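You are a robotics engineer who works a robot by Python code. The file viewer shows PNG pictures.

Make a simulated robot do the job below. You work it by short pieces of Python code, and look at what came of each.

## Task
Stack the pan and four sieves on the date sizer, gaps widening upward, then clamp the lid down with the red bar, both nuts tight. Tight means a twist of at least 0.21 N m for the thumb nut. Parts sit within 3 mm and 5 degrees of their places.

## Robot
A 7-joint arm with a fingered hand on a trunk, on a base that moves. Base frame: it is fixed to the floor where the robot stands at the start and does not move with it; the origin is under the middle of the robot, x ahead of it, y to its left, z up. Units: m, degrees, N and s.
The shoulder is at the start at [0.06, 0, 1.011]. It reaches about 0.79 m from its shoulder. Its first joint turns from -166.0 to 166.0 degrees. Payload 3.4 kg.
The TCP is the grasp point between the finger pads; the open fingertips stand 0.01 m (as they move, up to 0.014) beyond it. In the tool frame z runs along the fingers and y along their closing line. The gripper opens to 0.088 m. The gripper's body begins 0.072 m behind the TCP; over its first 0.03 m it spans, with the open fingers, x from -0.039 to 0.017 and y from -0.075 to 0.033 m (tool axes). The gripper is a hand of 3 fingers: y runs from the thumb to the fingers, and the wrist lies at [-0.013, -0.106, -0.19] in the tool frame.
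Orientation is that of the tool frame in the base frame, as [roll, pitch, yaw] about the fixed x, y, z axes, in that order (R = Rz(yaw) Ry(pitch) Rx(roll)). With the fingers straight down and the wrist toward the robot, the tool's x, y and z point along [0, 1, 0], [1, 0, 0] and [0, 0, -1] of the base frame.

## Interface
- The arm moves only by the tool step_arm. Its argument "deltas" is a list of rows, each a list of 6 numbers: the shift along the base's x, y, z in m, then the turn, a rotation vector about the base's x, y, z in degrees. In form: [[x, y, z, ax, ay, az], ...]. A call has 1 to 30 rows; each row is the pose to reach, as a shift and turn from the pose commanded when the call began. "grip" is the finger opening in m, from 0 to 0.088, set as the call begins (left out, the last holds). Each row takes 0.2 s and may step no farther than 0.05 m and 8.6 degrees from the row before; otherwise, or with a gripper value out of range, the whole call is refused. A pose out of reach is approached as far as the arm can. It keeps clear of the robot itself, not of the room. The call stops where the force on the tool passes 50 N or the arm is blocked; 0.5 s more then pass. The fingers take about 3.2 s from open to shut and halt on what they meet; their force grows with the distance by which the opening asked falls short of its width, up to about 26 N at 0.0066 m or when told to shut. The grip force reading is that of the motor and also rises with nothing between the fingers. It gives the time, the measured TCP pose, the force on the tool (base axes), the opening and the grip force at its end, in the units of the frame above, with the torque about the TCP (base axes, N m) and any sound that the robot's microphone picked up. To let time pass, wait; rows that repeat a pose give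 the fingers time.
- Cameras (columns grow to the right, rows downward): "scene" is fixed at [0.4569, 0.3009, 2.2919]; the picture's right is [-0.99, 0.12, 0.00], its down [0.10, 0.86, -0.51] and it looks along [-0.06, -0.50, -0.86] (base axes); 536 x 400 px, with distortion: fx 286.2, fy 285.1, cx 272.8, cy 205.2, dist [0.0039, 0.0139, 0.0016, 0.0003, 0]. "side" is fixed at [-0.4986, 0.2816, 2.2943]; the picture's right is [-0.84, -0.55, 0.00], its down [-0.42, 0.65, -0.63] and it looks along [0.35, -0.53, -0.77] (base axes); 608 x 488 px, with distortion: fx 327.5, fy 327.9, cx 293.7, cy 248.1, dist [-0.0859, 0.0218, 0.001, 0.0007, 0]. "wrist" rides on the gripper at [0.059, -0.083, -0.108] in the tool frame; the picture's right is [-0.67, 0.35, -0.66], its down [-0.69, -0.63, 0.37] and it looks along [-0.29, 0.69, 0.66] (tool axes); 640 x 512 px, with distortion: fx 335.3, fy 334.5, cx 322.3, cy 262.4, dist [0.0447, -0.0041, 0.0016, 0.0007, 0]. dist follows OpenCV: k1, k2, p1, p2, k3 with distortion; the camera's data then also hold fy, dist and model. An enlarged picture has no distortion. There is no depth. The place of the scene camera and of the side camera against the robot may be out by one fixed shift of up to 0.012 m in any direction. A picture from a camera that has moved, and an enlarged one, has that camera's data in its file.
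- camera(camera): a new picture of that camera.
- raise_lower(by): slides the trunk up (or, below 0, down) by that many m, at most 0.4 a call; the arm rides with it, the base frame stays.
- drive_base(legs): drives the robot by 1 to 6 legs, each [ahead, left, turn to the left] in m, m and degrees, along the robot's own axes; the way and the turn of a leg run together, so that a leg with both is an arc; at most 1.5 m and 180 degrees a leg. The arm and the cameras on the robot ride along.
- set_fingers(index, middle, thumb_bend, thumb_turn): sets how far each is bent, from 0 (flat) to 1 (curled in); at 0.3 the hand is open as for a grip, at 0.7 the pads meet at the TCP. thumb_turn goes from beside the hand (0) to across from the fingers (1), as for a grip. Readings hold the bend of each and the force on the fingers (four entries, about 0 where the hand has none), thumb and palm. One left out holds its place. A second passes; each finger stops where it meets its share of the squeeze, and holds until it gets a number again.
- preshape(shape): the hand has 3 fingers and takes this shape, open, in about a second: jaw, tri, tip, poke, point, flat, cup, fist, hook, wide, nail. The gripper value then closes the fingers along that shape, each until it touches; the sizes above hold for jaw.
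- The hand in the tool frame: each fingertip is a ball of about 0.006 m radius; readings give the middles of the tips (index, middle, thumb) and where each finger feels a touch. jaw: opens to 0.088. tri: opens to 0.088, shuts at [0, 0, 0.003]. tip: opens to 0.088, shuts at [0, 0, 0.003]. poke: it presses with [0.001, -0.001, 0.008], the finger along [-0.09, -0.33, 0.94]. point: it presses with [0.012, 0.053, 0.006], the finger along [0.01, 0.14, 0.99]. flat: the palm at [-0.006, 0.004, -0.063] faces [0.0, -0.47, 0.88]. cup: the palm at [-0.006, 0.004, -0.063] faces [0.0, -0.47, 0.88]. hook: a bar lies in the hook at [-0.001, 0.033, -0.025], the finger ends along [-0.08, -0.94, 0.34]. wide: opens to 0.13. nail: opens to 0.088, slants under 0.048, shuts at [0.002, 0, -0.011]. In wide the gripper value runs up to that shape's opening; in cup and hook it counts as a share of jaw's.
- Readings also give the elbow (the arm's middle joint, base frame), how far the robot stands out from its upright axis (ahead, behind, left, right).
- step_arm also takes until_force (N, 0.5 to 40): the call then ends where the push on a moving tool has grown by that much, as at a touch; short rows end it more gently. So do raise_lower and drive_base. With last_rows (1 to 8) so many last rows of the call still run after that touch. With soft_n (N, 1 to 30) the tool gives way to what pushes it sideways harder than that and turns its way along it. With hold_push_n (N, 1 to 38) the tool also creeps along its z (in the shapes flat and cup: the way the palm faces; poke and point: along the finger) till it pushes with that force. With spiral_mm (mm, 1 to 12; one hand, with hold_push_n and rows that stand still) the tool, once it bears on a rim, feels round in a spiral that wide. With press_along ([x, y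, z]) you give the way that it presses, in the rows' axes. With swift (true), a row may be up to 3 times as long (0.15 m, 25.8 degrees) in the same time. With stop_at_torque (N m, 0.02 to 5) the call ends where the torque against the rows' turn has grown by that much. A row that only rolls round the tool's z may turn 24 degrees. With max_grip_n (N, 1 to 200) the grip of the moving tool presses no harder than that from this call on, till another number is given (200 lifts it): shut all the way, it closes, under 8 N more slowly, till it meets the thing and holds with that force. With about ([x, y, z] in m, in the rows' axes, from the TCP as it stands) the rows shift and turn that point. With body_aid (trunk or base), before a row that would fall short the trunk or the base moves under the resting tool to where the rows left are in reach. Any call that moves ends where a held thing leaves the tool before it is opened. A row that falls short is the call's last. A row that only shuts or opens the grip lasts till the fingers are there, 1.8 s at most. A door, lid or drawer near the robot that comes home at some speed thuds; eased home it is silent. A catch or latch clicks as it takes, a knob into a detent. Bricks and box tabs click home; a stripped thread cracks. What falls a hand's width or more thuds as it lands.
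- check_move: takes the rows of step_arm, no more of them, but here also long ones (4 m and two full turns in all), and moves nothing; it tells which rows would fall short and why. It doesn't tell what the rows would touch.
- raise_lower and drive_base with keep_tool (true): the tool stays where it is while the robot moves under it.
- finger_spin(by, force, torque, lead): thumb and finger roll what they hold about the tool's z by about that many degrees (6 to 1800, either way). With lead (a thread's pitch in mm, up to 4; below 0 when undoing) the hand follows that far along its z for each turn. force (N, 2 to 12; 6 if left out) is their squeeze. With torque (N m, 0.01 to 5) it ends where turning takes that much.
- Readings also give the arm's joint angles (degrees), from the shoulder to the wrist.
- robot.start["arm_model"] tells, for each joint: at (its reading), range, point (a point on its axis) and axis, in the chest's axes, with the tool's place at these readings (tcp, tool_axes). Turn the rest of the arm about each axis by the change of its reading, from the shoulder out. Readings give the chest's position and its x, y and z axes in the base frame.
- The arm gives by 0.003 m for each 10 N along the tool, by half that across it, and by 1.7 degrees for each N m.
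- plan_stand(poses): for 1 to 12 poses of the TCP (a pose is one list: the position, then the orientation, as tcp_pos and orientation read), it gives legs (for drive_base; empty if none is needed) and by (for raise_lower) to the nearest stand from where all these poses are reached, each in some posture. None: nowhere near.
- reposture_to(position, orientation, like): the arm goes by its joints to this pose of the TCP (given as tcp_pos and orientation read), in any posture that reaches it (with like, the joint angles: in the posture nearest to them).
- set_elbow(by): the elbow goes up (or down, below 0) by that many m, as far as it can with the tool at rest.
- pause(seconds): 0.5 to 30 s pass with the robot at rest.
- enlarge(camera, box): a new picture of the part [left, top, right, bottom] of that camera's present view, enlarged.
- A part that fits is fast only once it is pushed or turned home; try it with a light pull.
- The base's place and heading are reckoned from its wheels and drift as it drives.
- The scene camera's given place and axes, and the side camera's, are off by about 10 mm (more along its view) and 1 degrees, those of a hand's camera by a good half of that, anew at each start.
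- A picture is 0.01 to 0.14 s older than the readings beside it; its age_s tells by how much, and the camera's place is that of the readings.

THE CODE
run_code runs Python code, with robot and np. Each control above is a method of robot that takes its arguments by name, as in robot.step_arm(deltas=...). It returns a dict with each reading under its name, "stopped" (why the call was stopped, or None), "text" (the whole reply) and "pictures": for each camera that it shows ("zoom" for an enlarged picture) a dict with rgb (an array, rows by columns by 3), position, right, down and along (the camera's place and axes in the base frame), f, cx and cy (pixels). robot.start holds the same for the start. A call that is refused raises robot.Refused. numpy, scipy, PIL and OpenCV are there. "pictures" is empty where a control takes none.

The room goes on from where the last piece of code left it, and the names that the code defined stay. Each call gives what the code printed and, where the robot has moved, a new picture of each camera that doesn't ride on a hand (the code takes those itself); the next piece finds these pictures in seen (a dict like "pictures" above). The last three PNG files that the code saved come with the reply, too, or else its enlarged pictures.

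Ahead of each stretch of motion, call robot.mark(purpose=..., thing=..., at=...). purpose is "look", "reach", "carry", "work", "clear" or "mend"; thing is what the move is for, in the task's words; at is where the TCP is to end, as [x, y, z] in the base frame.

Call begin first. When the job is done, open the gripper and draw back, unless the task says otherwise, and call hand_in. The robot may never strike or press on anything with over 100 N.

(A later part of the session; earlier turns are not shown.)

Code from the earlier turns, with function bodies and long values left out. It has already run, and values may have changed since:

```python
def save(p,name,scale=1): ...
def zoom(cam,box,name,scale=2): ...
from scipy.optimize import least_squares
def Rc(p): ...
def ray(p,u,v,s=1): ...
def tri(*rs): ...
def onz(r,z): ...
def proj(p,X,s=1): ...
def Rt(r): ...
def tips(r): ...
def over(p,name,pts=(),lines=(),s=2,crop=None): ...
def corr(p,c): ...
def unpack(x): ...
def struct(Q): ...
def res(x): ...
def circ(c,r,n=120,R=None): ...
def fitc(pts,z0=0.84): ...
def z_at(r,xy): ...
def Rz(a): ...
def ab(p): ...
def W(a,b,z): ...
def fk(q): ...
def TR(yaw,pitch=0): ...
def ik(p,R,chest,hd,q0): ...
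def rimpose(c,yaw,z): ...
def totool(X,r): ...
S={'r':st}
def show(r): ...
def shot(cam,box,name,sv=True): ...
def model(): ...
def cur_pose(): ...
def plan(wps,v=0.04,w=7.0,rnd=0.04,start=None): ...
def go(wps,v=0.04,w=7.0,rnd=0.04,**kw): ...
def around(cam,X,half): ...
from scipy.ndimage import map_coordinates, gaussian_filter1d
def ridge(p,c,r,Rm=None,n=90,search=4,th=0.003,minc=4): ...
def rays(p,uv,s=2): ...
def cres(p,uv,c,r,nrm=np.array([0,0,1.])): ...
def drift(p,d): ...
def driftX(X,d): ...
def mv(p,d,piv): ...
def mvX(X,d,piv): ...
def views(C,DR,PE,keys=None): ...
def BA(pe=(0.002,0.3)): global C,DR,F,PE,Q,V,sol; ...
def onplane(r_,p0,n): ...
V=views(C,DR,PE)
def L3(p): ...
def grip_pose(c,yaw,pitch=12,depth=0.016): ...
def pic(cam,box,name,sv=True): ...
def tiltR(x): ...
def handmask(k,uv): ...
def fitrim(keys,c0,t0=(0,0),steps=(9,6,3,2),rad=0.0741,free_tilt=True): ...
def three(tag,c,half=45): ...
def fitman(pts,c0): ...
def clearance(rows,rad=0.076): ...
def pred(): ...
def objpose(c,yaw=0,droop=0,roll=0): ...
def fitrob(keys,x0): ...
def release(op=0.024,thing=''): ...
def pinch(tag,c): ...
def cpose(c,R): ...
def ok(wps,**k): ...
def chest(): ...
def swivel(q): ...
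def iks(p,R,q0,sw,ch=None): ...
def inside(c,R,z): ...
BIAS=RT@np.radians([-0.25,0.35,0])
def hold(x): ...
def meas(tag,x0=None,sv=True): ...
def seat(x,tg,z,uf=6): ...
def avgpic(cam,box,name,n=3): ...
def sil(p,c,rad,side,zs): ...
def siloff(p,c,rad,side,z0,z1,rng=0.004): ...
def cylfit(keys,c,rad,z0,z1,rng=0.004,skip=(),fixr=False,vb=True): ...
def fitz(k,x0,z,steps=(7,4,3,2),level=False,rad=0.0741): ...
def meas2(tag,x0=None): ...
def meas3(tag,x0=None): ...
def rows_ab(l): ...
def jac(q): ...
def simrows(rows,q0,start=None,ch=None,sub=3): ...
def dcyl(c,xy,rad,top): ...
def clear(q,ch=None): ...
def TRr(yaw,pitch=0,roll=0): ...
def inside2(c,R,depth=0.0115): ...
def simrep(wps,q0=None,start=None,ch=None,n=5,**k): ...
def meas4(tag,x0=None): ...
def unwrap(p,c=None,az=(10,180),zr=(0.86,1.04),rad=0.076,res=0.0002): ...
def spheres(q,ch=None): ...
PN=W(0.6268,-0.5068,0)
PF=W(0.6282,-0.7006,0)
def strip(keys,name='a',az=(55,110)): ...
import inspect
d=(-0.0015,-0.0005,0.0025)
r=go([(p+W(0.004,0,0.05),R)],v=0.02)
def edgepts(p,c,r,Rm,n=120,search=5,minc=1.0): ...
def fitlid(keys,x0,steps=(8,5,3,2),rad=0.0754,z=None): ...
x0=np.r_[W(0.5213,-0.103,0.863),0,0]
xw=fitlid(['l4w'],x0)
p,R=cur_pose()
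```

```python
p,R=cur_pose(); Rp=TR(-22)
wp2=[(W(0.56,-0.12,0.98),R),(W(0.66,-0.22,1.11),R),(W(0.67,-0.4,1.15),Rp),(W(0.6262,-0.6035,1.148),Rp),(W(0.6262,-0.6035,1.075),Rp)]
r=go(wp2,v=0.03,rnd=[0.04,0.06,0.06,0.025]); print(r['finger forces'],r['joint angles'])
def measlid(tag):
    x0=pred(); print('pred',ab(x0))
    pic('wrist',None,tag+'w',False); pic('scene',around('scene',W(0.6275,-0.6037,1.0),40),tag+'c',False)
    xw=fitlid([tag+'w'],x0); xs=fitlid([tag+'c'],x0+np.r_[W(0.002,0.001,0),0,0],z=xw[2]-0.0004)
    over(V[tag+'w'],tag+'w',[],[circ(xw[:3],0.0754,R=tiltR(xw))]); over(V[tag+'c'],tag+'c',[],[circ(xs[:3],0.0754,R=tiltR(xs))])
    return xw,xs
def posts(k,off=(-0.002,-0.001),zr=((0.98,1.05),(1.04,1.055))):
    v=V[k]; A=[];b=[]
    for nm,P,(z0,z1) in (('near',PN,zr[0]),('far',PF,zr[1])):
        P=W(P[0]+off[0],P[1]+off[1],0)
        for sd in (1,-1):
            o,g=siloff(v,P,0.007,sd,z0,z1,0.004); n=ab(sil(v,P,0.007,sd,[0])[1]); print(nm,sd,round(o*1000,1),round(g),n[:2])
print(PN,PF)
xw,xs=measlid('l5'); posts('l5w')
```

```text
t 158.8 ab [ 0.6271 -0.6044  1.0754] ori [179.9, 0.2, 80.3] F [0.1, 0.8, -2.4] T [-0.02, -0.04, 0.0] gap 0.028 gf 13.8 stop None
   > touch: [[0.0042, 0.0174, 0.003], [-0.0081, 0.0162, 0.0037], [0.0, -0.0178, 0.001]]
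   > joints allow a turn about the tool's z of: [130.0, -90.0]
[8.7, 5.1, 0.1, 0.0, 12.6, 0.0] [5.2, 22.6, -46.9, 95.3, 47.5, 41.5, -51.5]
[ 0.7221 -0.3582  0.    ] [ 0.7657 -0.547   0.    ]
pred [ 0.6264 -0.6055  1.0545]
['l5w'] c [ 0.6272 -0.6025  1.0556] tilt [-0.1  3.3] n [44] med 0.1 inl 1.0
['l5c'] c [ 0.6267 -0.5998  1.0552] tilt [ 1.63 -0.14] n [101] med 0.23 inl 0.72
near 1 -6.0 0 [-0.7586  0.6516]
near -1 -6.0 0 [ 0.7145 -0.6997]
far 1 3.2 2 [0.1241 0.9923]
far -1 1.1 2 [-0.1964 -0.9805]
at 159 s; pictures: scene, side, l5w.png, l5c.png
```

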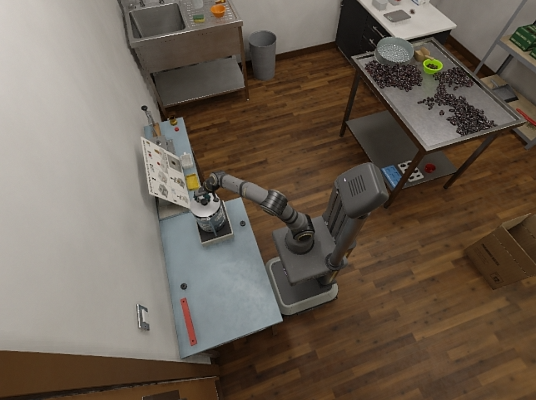

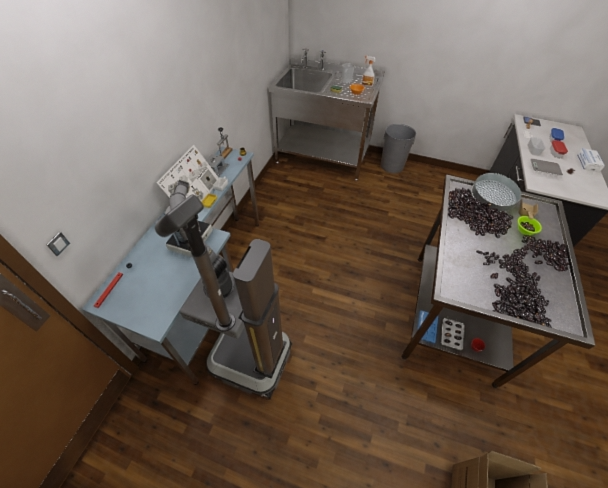

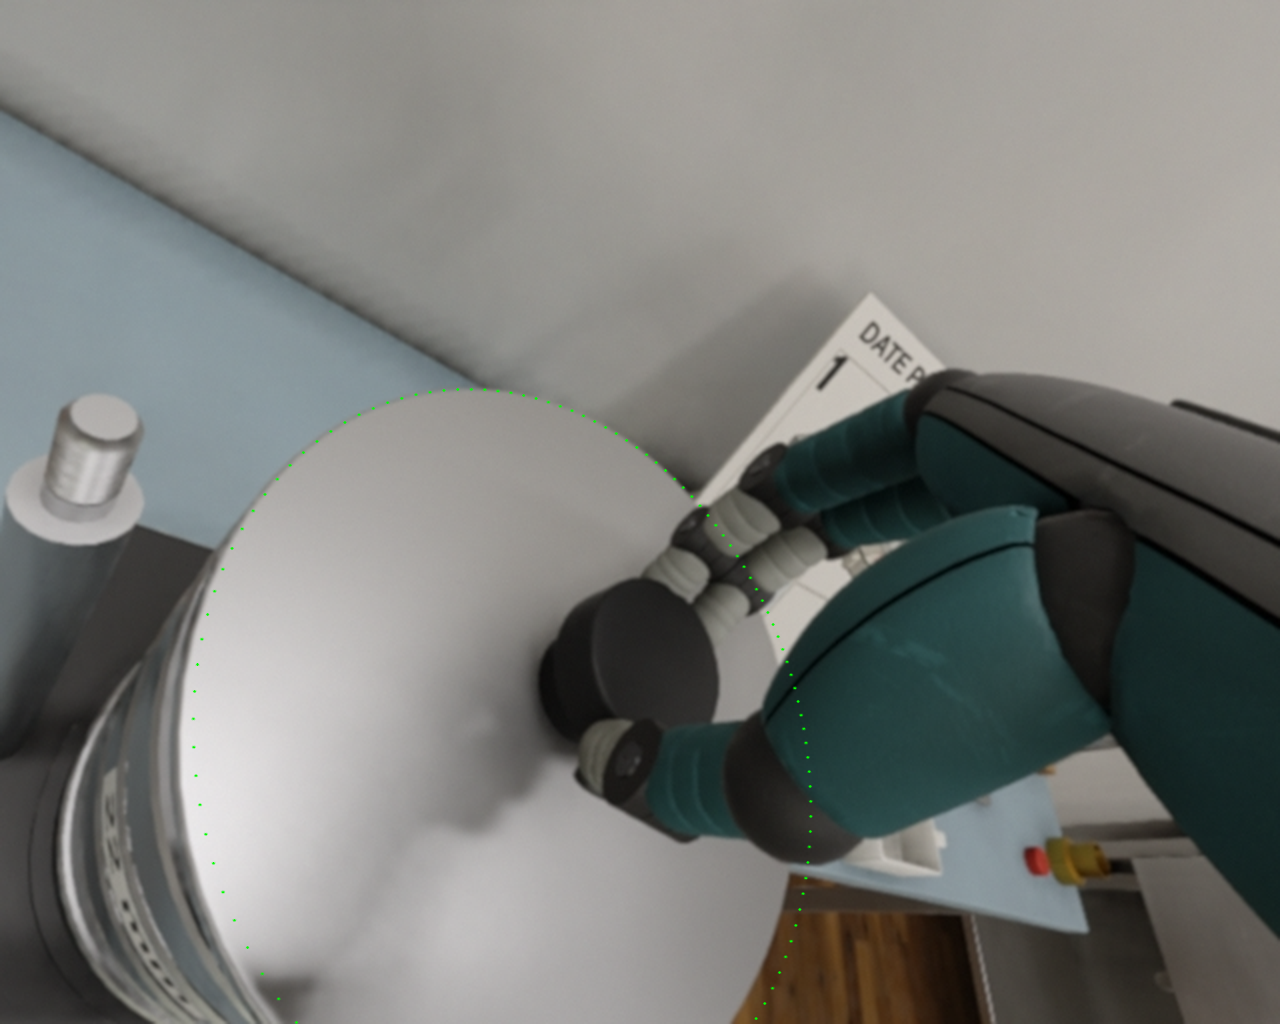

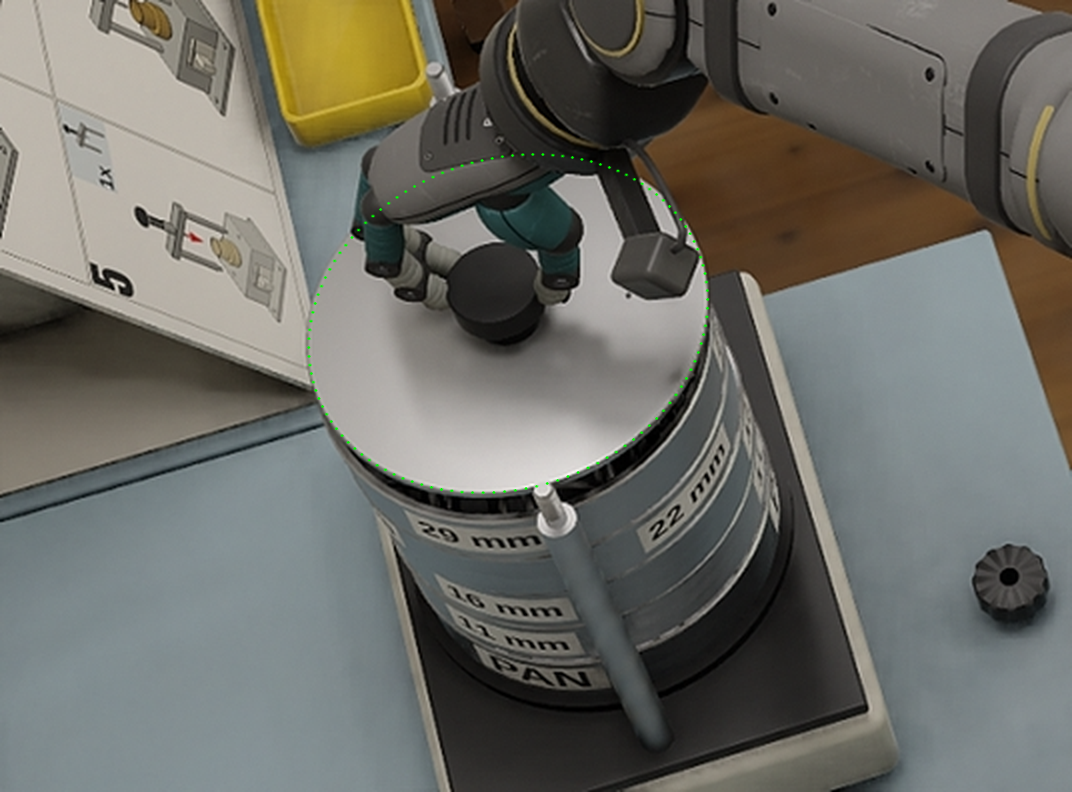

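```python
v=V['l5w']
print('post sh',ab(onz(ray(v,74,498,2),1.0589)),'top',ab(onz(ray(v,104,418,2),1.0821)),'nominal',ab(PN))
x0=pred(); print(ab(x0))
print('knob wrist',ab(onz(ray(v,655,662,2),x0[2]+0.024)))
for z in (1.0545,1.053,1.052):
    print('knob scene',ab(onz(ray(V['l5c'],494,279,2),z+0.024))); fitlid(['l5c'],x0+np.r_[W(0.001,0.003,0),0,0],z=z,steps=(3,2,2))
print('scene post',ab(onz(ray(V['l5c'],557,519,2),1.0589)),ab(onz(ray(V['l5c'],543,492,2),1.0821)))
pic('scene',around('scene',W(0.6275,-0.6037,1.05),24),'l5d',False); over(V['l5d'],'l5d',tips(S['r']),[circ(x0[:3],0.0754),circ(x0[:3]+[0,0,0.024],0.018,30),circ(W(0.6291,-0.6023,1.0312),0.0741)])
pic('wrist',[0,170,250,370],'l5e',False); over(V['l5e'],'l5e',[],[circ(x0[:3],0.0754),circ(PN+[0,0,1.0589],0.007,30),circ(PN+[0,0,1.0821],0.0032,20),circ(W(0.6291,-0.6023,1.0312),0.076)])
```

```text
post sh [ 0.6258 -0.5069  1.0589] top [ 0.6264 -0.5073  1.0821] nominal [ 0.6268 -0.5068  0.    ]
[ 0.6264 -0.6055  1.0545]
knob wrist [ 0.6245 -0.5999  1.0785]
knob scene [ 0.6261 -0.6034  1.0785]
['l5c'] c [ 0.6265 -0.6015  1.0545] tilt [-0.2  0.1] n [94] med 0.22 inl 0.79
knob scene [ 0.6262 -0.6044  1.077 ]
['l5c'] c [ 0.6266 -0.6026  1.053 ] tilt [-0.38  0.03] n [92] med 0.22 inl 0.75
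knob scene [ 0.6263 -0.605   1.076 ]
['l5c'] c [ 0.6266 -0.6033  1.052 ] tilt [-0.55 -0.02] n [92] med 0.25 inl 0.74
scene post [ 0.6269 -0.5076  1.0589] [ 0.6272 -0.5068  1.0821]
at 159 s; pictures: l5d.png, l5e.png
```

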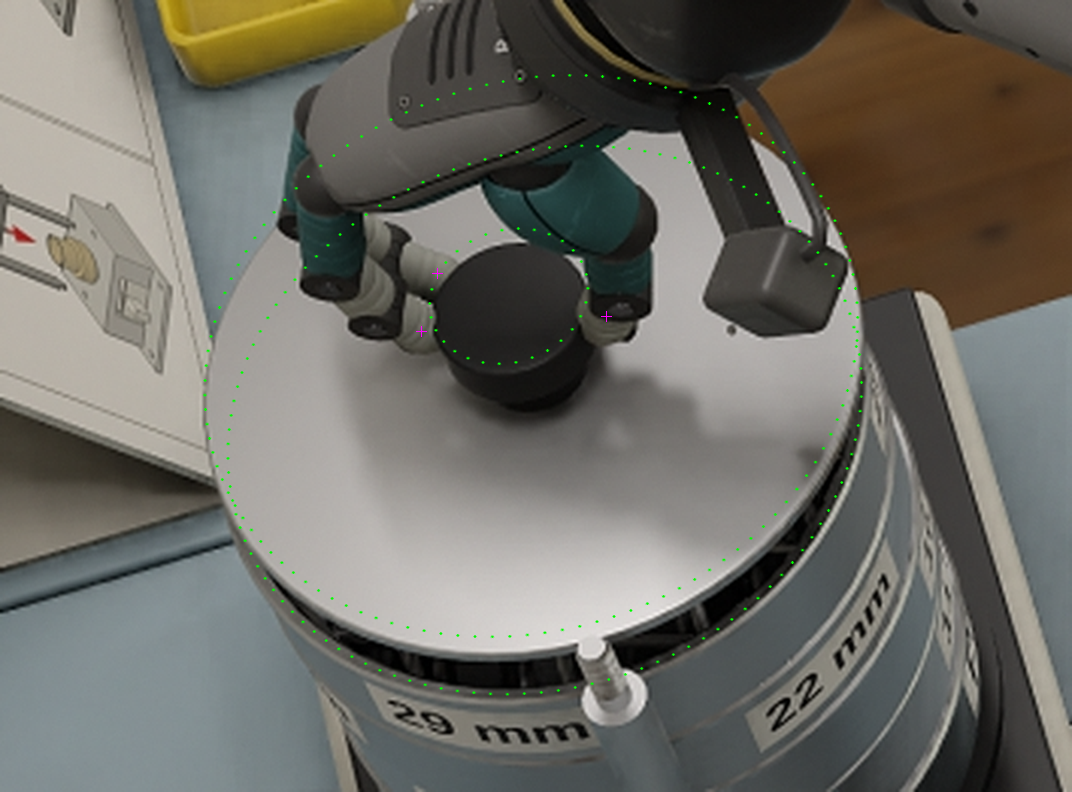

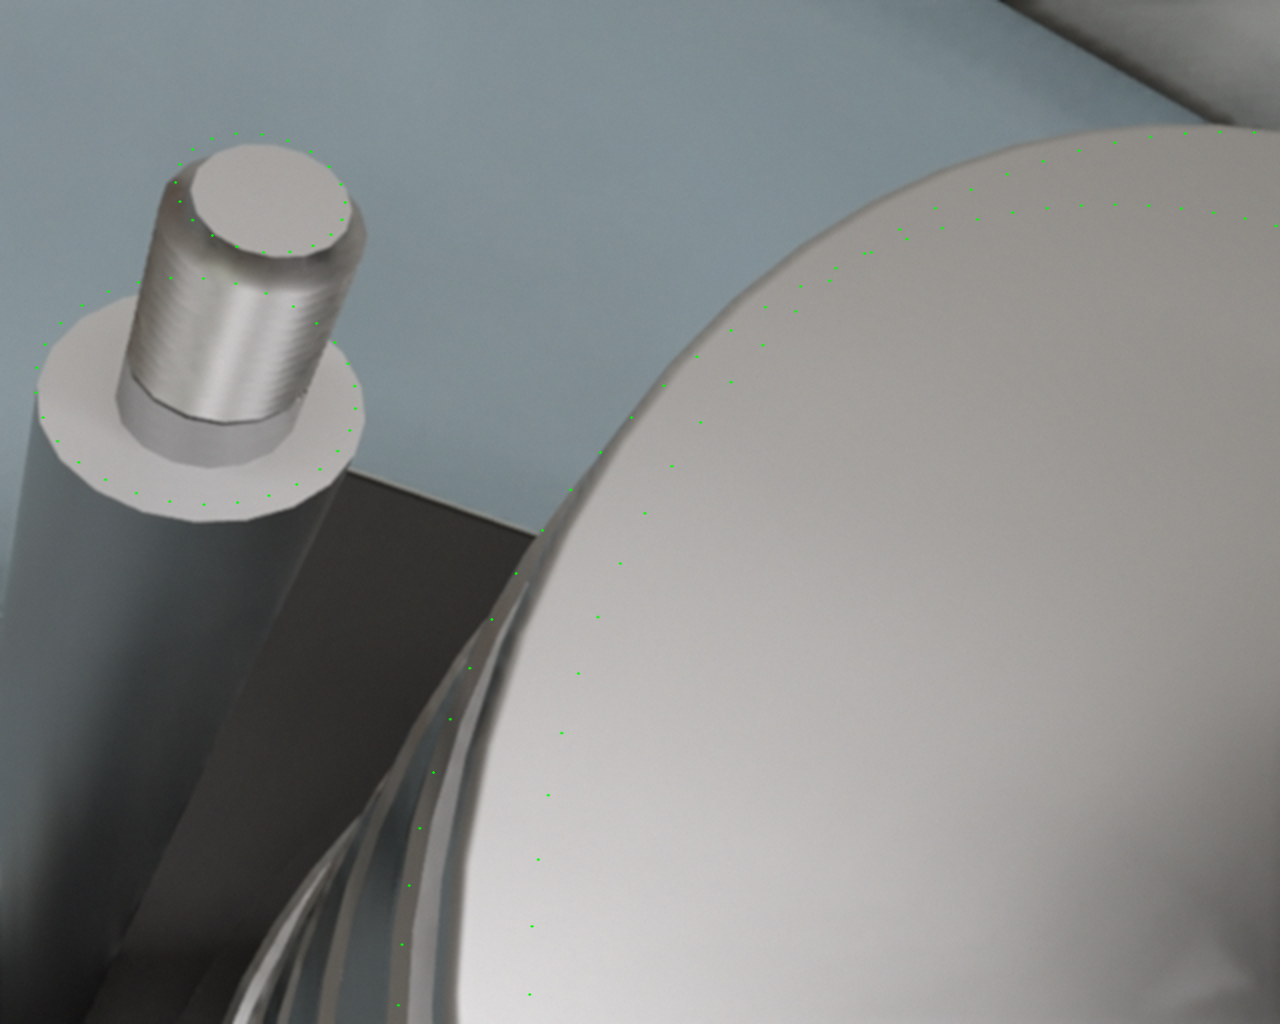

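```python
def camT(k): v=V[k]; return np.array(v['position']),np.c_[v['right'],v['down'],v['along']]
def carry(X,k0,k1):
    p0,R0=camT(k0); p1,R1=camT(k1); return p1+R1@R0.T@(np.array(X)-p0)
x4=fitlid(['l4w'],np.r_[W(0.5213,-0.103,0.863),0,0])
c5=carry(x4[:3],'l4w','l5w'); n5=carry(x4[:3]+tiltR(x4)[:,2],'l4w','l5w')-c5
print(ab(c5),np.degrees(ab(np.cross([0,0,1],n5))))
p,R=cur_pose(); pc,Rc=camT('l5w'); print(R.T@(pc-p))
```

```text
['l4w'] c [ 0.5198 -0.1032  0.8626] tilt [-0.3   0.67] n [64] med 0.07 inl 1.0
[ 0.6261 -0.6023  1.0522] [-0.5651  0.553   0.    ]
[ 0.0605 -0.081  -0.0987]
at 159 s; pictures: none, as the robot has not moved
```

```python
rows=[(0.0012,0,-0.003),(0.0022,0.0001,-0.006)]+[(0.0022,0.0001,-0.006-0.002*i) for i in range(1,9)]
r=show(robot.step_arm(deltas=rows_ab(rows),until_force=4)); print(r['finger forces'])
def measlid(tag):
    pic('wrist',None,tag+'w',False); pic('scene',around('scene',W(0.6275,-0.6037,1.0),36),tag+'c',False)
    c=carry(x4[:3],'l4w',tag+'w'); x0=np.r_[c,0,0]; print('carried',ab(c))
    xs=fitlid([tag+'c'],x0,z=max(c[2],1.0342),steps=(4,3,2))
    over(V[tag+'w'],tag+'w',[],[circ(c,0.0754),circ(PN+[0,0,1.0589],0.007,30)]); over(V[tag+'c'],tag+'c',[],[circ(W(0.6275,-0.6037,1.0342),0.0754),circ(W(0.6275,-0.6037,1.0582),0.018,30)])
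    return xs
measlid('l6'); strip(['g48c','l6c'])
```

```text
t 161.7 ab [ 0.6288 -0.6043  1.0563] ori [180.0, 0.2, 80.4] F [-0.3, -0.6, 0.6] T [-0.03, 0.04, 0.04] gap 0.0276 gf 13.8 stop stopped in row 10: the force on the tool changed by as much as was asked; the commanded pose now lies on the row's line, as far along as the tool got
   > touch: [[0.0038, 0.0164, 0.0041], [-0.0084, 0.0148, 0.0031], [0.0005, -0.0181, 0.0032]]
   > joints allow a turn about the tool's z of: [130.0, -90.0]
   > stopped in row 10: the force on the tool changed by as much as was asked; the commanded pose now lies on the row's line, as far along as the tool got
[9.2, 4.6, 0.0, 0.1, 12.7, 0.0]
Traceback (most recent call last):
  File "code87", line 4, in measlid
    pic('wrist',None,tag+'w',False); pic('scene',around('scene',W(0.6275,-0.6037,1.0),36),tag+'c',False)
    ~~~^^^^^^^^^^^^^^^^^^^^^^^^^^^^
  File "code18", line 11, in pic
    shot(cam,box,name,sv); V.update(views(C,DR,PE,[name])); return V[name]
    ~~~~^^^^^^^^^^^^^^^^^
  File "code12", line 6, in shot
    V[name]=corr(z,C[cam])
            ~~~~^^^^^^^^^^
  File "code7", line 12, in corr
    q=dict(p); R=Rc(p); q['position']=np.array(p['position'])+R.T@c[:3]
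                 ~~^^^
TypeError: 'numpy.ndarray' object is not callable
at 162 s; pictures: scene, side
```

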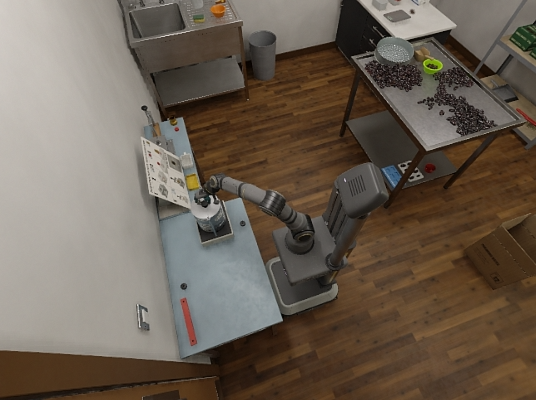

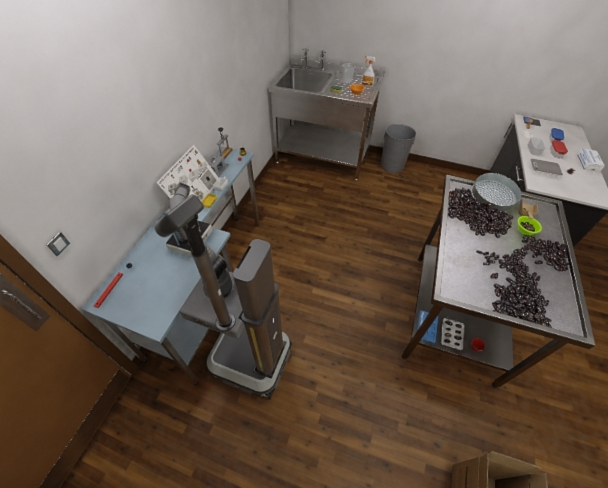

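```python
def Rc(p): return np.array([p['right'],p['down'],p['along']],float)
import linecache
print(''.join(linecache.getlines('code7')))
measlid('l6'); strip(['g48c','l6c'])
```

```text
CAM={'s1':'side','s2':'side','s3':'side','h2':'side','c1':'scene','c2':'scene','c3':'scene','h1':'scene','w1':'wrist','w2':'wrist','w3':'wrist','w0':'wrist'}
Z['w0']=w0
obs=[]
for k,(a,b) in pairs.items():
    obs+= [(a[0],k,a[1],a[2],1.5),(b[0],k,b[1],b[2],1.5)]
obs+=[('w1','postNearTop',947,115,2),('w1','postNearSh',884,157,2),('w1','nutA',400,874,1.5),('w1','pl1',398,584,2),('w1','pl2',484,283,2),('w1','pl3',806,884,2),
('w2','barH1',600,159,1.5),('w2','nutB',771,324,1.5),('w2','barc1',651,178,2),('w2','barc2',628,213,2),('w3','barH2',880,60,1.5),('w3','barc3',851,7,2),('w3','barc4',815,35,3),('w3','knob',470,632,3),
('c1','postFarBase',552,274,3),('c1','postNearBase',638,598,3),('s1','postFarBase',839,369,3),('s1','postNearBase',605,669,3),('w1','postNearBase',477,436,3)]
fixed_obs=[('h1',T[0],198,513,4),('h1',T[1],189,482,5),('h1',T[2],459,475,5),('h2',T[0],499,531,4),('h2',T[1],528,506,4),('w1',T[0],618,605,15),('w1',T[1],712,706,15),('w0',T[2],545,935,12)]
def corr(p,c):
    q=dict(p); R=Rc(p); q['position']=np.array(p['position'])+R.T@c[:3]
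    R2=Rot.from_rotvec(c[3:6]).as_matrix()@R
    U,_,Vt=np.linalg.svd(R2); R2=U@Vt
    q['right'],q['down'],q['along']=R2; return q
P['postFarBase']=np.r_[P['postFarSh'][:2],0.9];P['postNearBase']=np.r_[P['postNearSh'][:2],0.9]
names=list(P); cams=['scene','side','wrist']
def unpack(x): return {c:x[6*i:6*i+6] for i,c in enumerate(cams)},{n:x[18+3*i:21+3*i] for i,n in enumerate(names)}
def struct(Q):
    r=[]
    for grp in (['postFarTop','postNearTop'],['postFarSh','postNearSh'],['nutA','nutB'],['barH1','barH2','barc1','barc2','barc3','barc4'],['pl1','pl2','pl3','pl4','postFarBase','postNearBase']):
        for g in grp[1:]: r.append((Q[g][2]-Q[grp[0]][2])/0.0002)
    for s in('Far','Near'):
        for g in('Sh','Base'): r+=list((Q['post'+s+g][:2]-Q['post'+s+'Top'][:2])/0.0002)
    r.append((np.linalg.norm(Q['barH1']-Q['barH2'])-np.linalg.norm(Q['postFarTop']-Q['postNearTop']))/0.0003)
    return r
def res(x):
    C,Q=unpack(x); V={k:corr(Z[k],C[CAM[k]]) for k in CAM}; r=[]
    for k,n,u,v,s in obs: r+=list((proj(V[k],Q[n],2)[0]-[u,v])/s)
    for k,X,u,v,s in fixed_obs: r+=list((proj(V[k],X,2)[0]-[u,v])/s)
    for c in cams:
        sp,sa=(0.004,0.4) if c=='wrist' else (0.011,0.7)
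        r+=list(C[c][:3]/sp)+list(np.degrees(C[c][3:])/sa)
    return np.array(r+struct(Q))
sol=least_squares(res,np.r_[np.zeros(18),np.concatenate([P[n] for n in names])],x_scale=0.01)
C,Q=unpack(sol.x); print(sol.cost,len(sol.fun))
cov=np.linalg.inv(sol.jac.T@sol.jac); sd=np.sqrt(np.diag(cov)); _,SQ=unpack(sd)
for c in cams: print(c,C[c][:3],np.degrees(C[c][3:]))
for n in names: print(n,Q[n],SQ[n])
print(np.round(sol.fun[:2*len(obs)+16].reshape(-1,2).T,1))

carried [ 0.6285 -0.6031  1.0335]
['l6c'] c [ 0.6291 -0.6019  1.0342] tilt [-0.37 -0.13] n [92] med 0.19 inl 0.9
at 162 s; pictures: l6w.png, l6c.png, a.png
```

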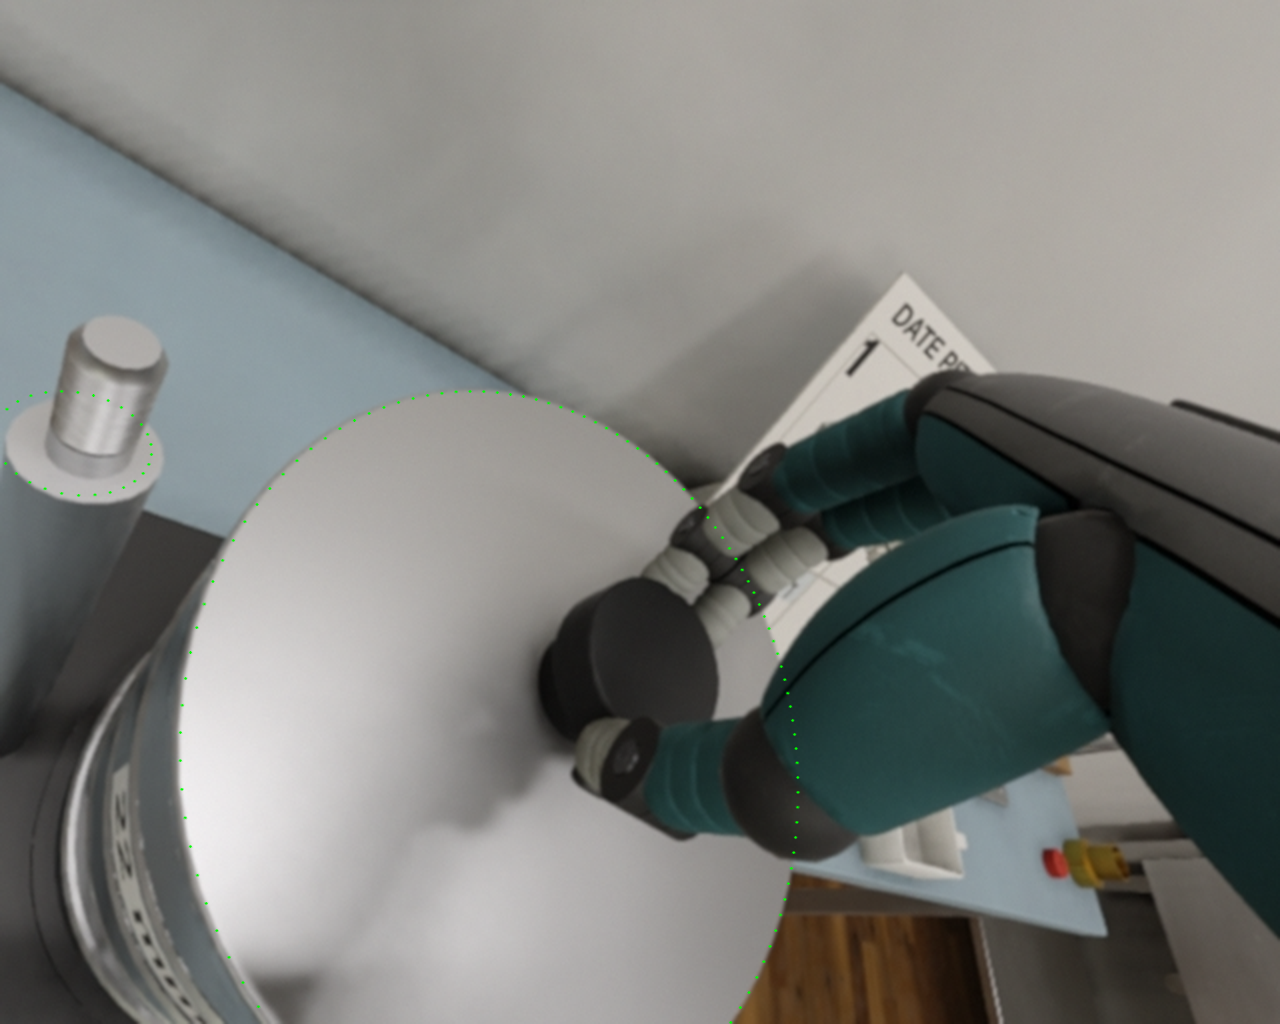

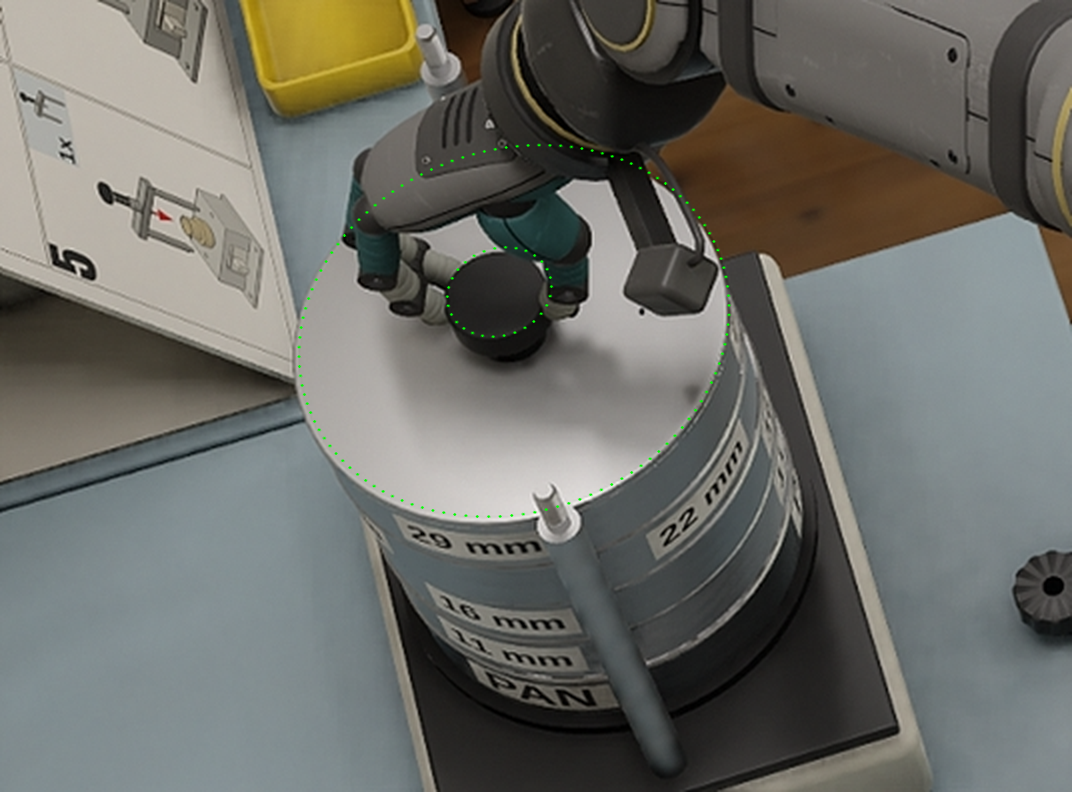

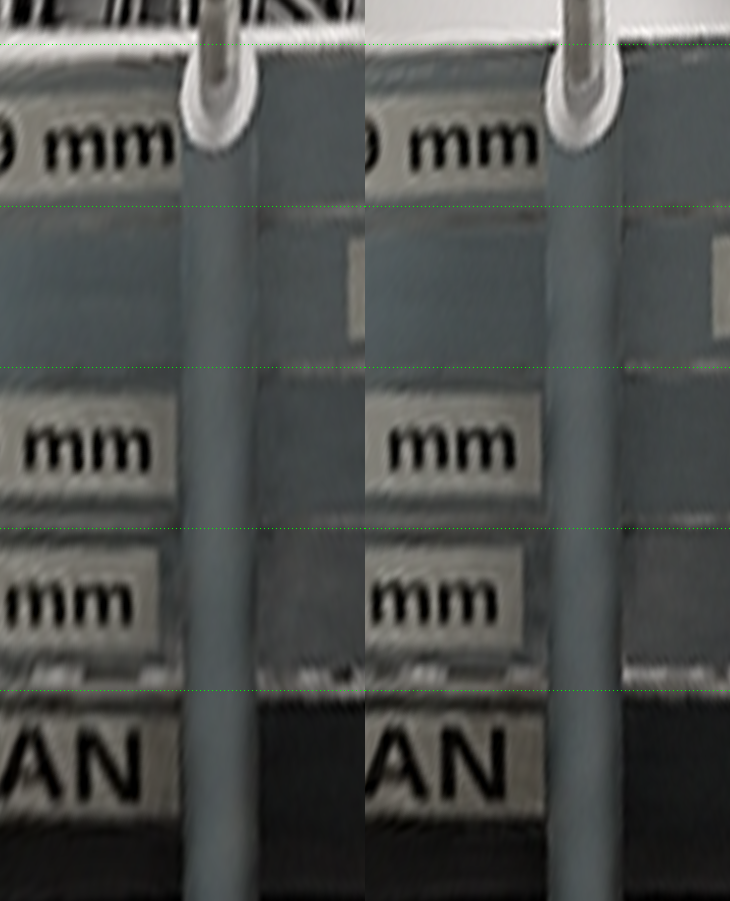

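```python
r=show(robot.step_arm(deltas=rows_ab([(-0.001,-0.001,0),(-0.0019,-0.0019,0)]))); print(r['finger forces'])
measlid('l7'); strip(['l6c','l7c'])
```

```text
t 162.5 ab [ 0.6269 -0.6056  1.0573] ori [179.9, 0.2, 80.3] F [0.4, 1.2, 0.4] T [0.04, -0.02, -0.03] gap 0.0275 gf 13.6 stop None
   > touch: [[0.0042, 0.0172, 0.0033], [-0.0087, 0.0146, 0.0031], [0.0009, -0.0174, 0.003]]
   > joints allow a turn about the tool's z of: [130.0, -90.0]
[9.2, 4.2, 0.0, 0.0, 12.6, 0.0]
carried [ 0.6261 -0.6045  1.0347]
['l7c'] c [ 0.6281 -0.603   1.0347] tilt [-0.66  0.05] n [98] med 0.19 inl 0.91
at 162 s; pictures: scene, side, l7w.png, l7c.png, a.png
```

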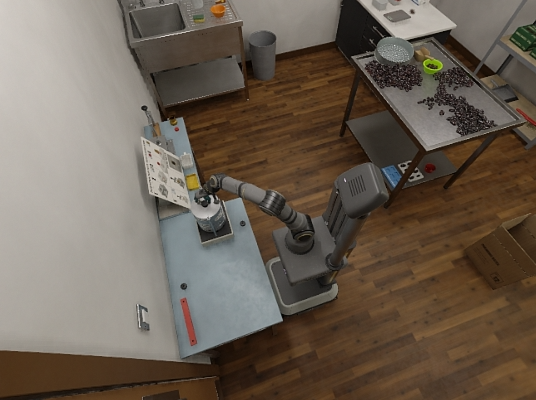

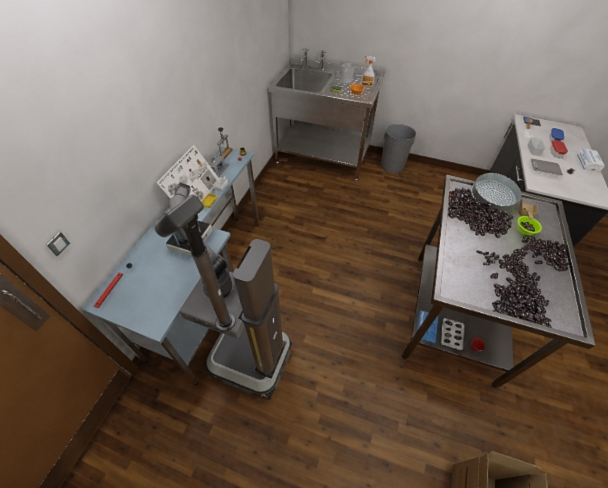

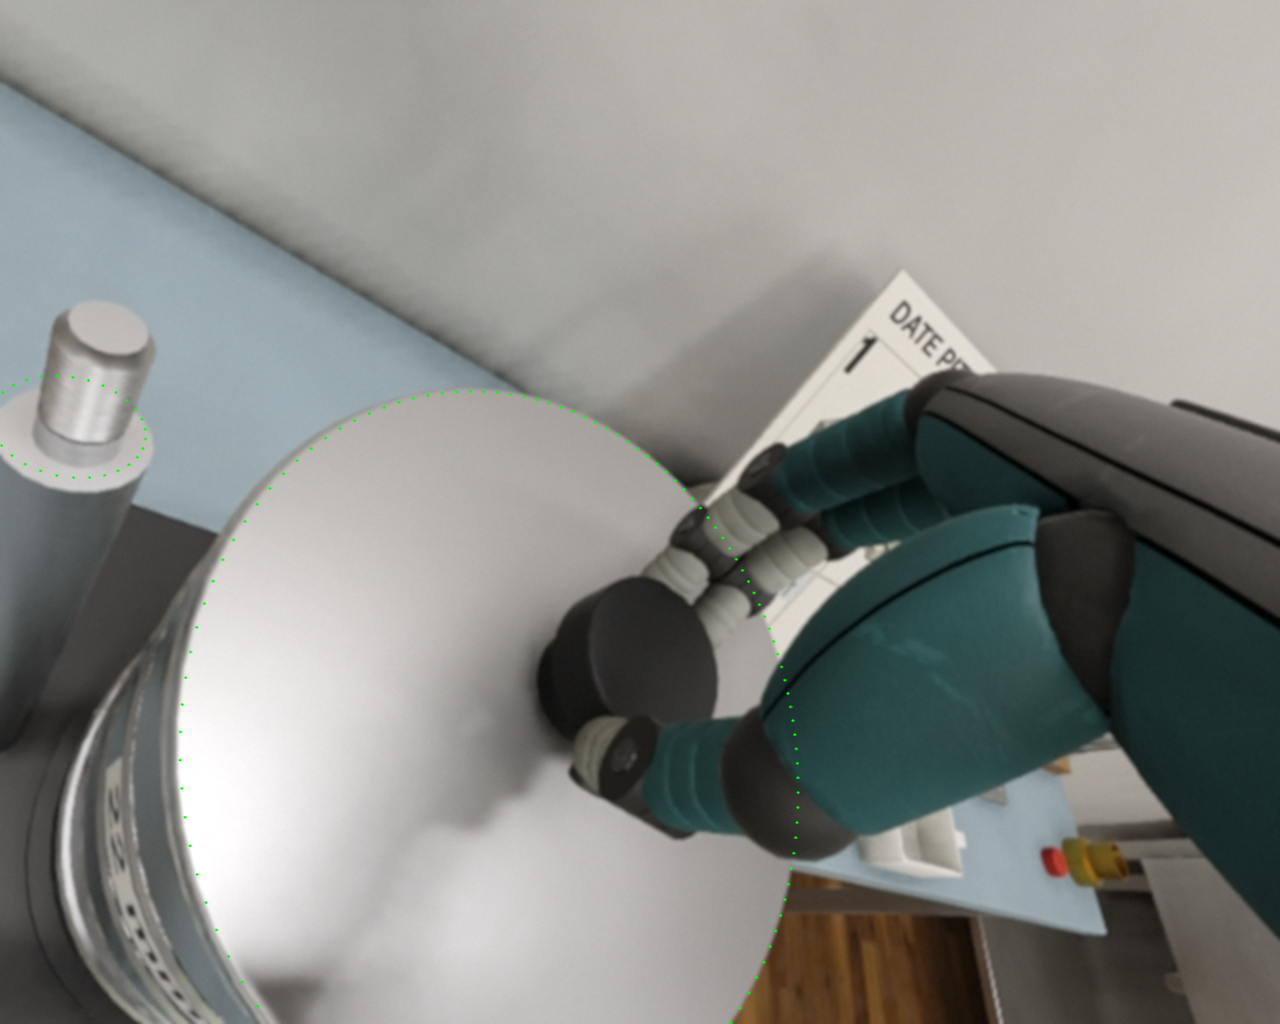

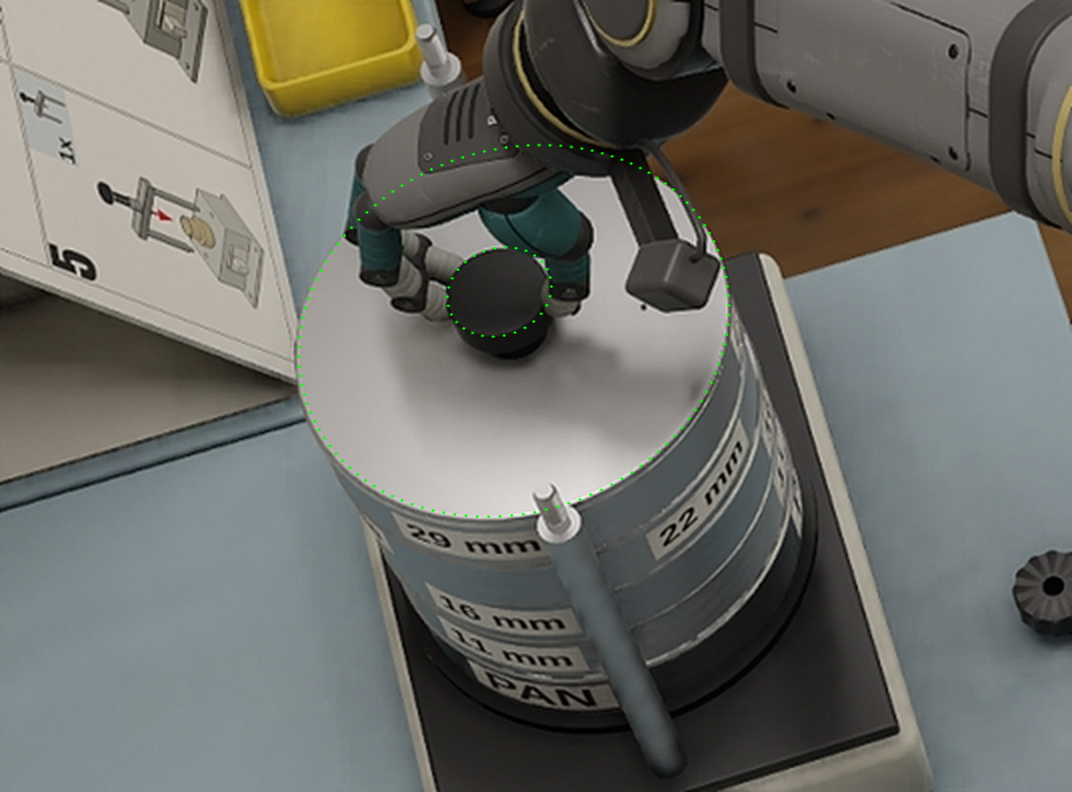

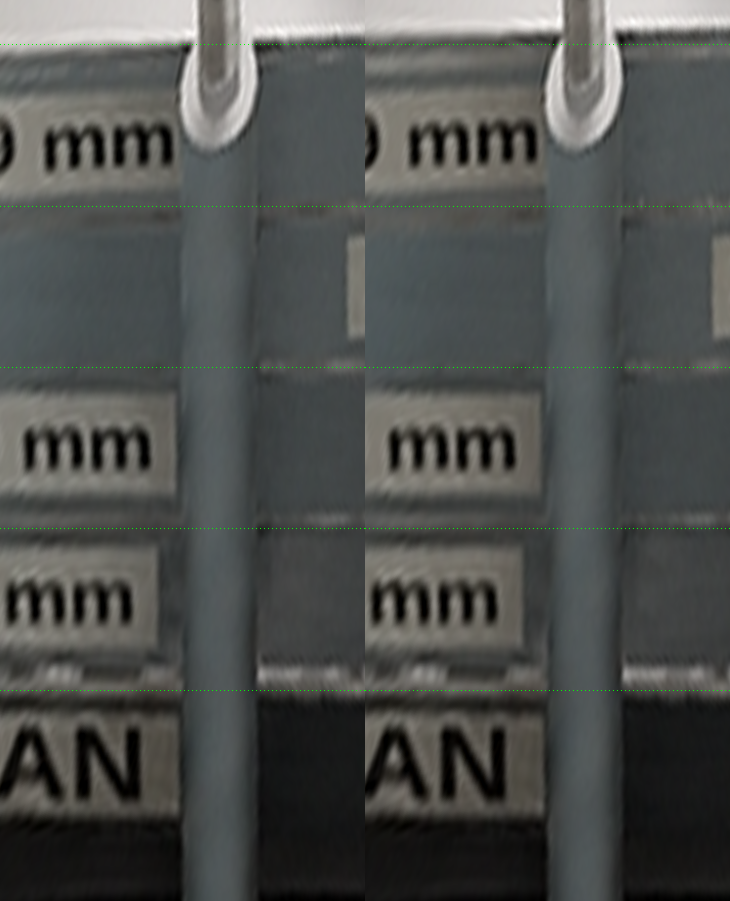

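```python
r=show(robot.step_arm(deltas=rows_ab([(-0.001,-0.0012,0)]))); print(r['finger forces'])
measlid('l8'); strip(['l7c','l8c'])
```

```text
t 163.0 ab [ 0.6264 -0.6047  1.0573] ori [179.9, 0.2, 80.3] F [1.0, 1.1, 1.2] T [0.01, 0.01, 0.0] gap 0.0277 gf 14.4 stop None
   > touch: [[0.0043, 0.0177, 0.0043], [-0.0077, 0.015, 0.0025], [0.001, -0.0179, 0.0028]]
   > joints allow a turn about the tool's z of: [130.0, -90.0]
[9.8, 4.5, 0.0, 0.1, 12.4, 0.1]
carried [ 0.6256 -0.6057  1.0347]
['l8c'] c [ 0.6273 -0.6035  1.0347] tilt [-0.69  0.17] n [92] med 0.19 inl 0.93
at 163 s; pictures: scene, side, l8w.png, l8c.png, a.png
```

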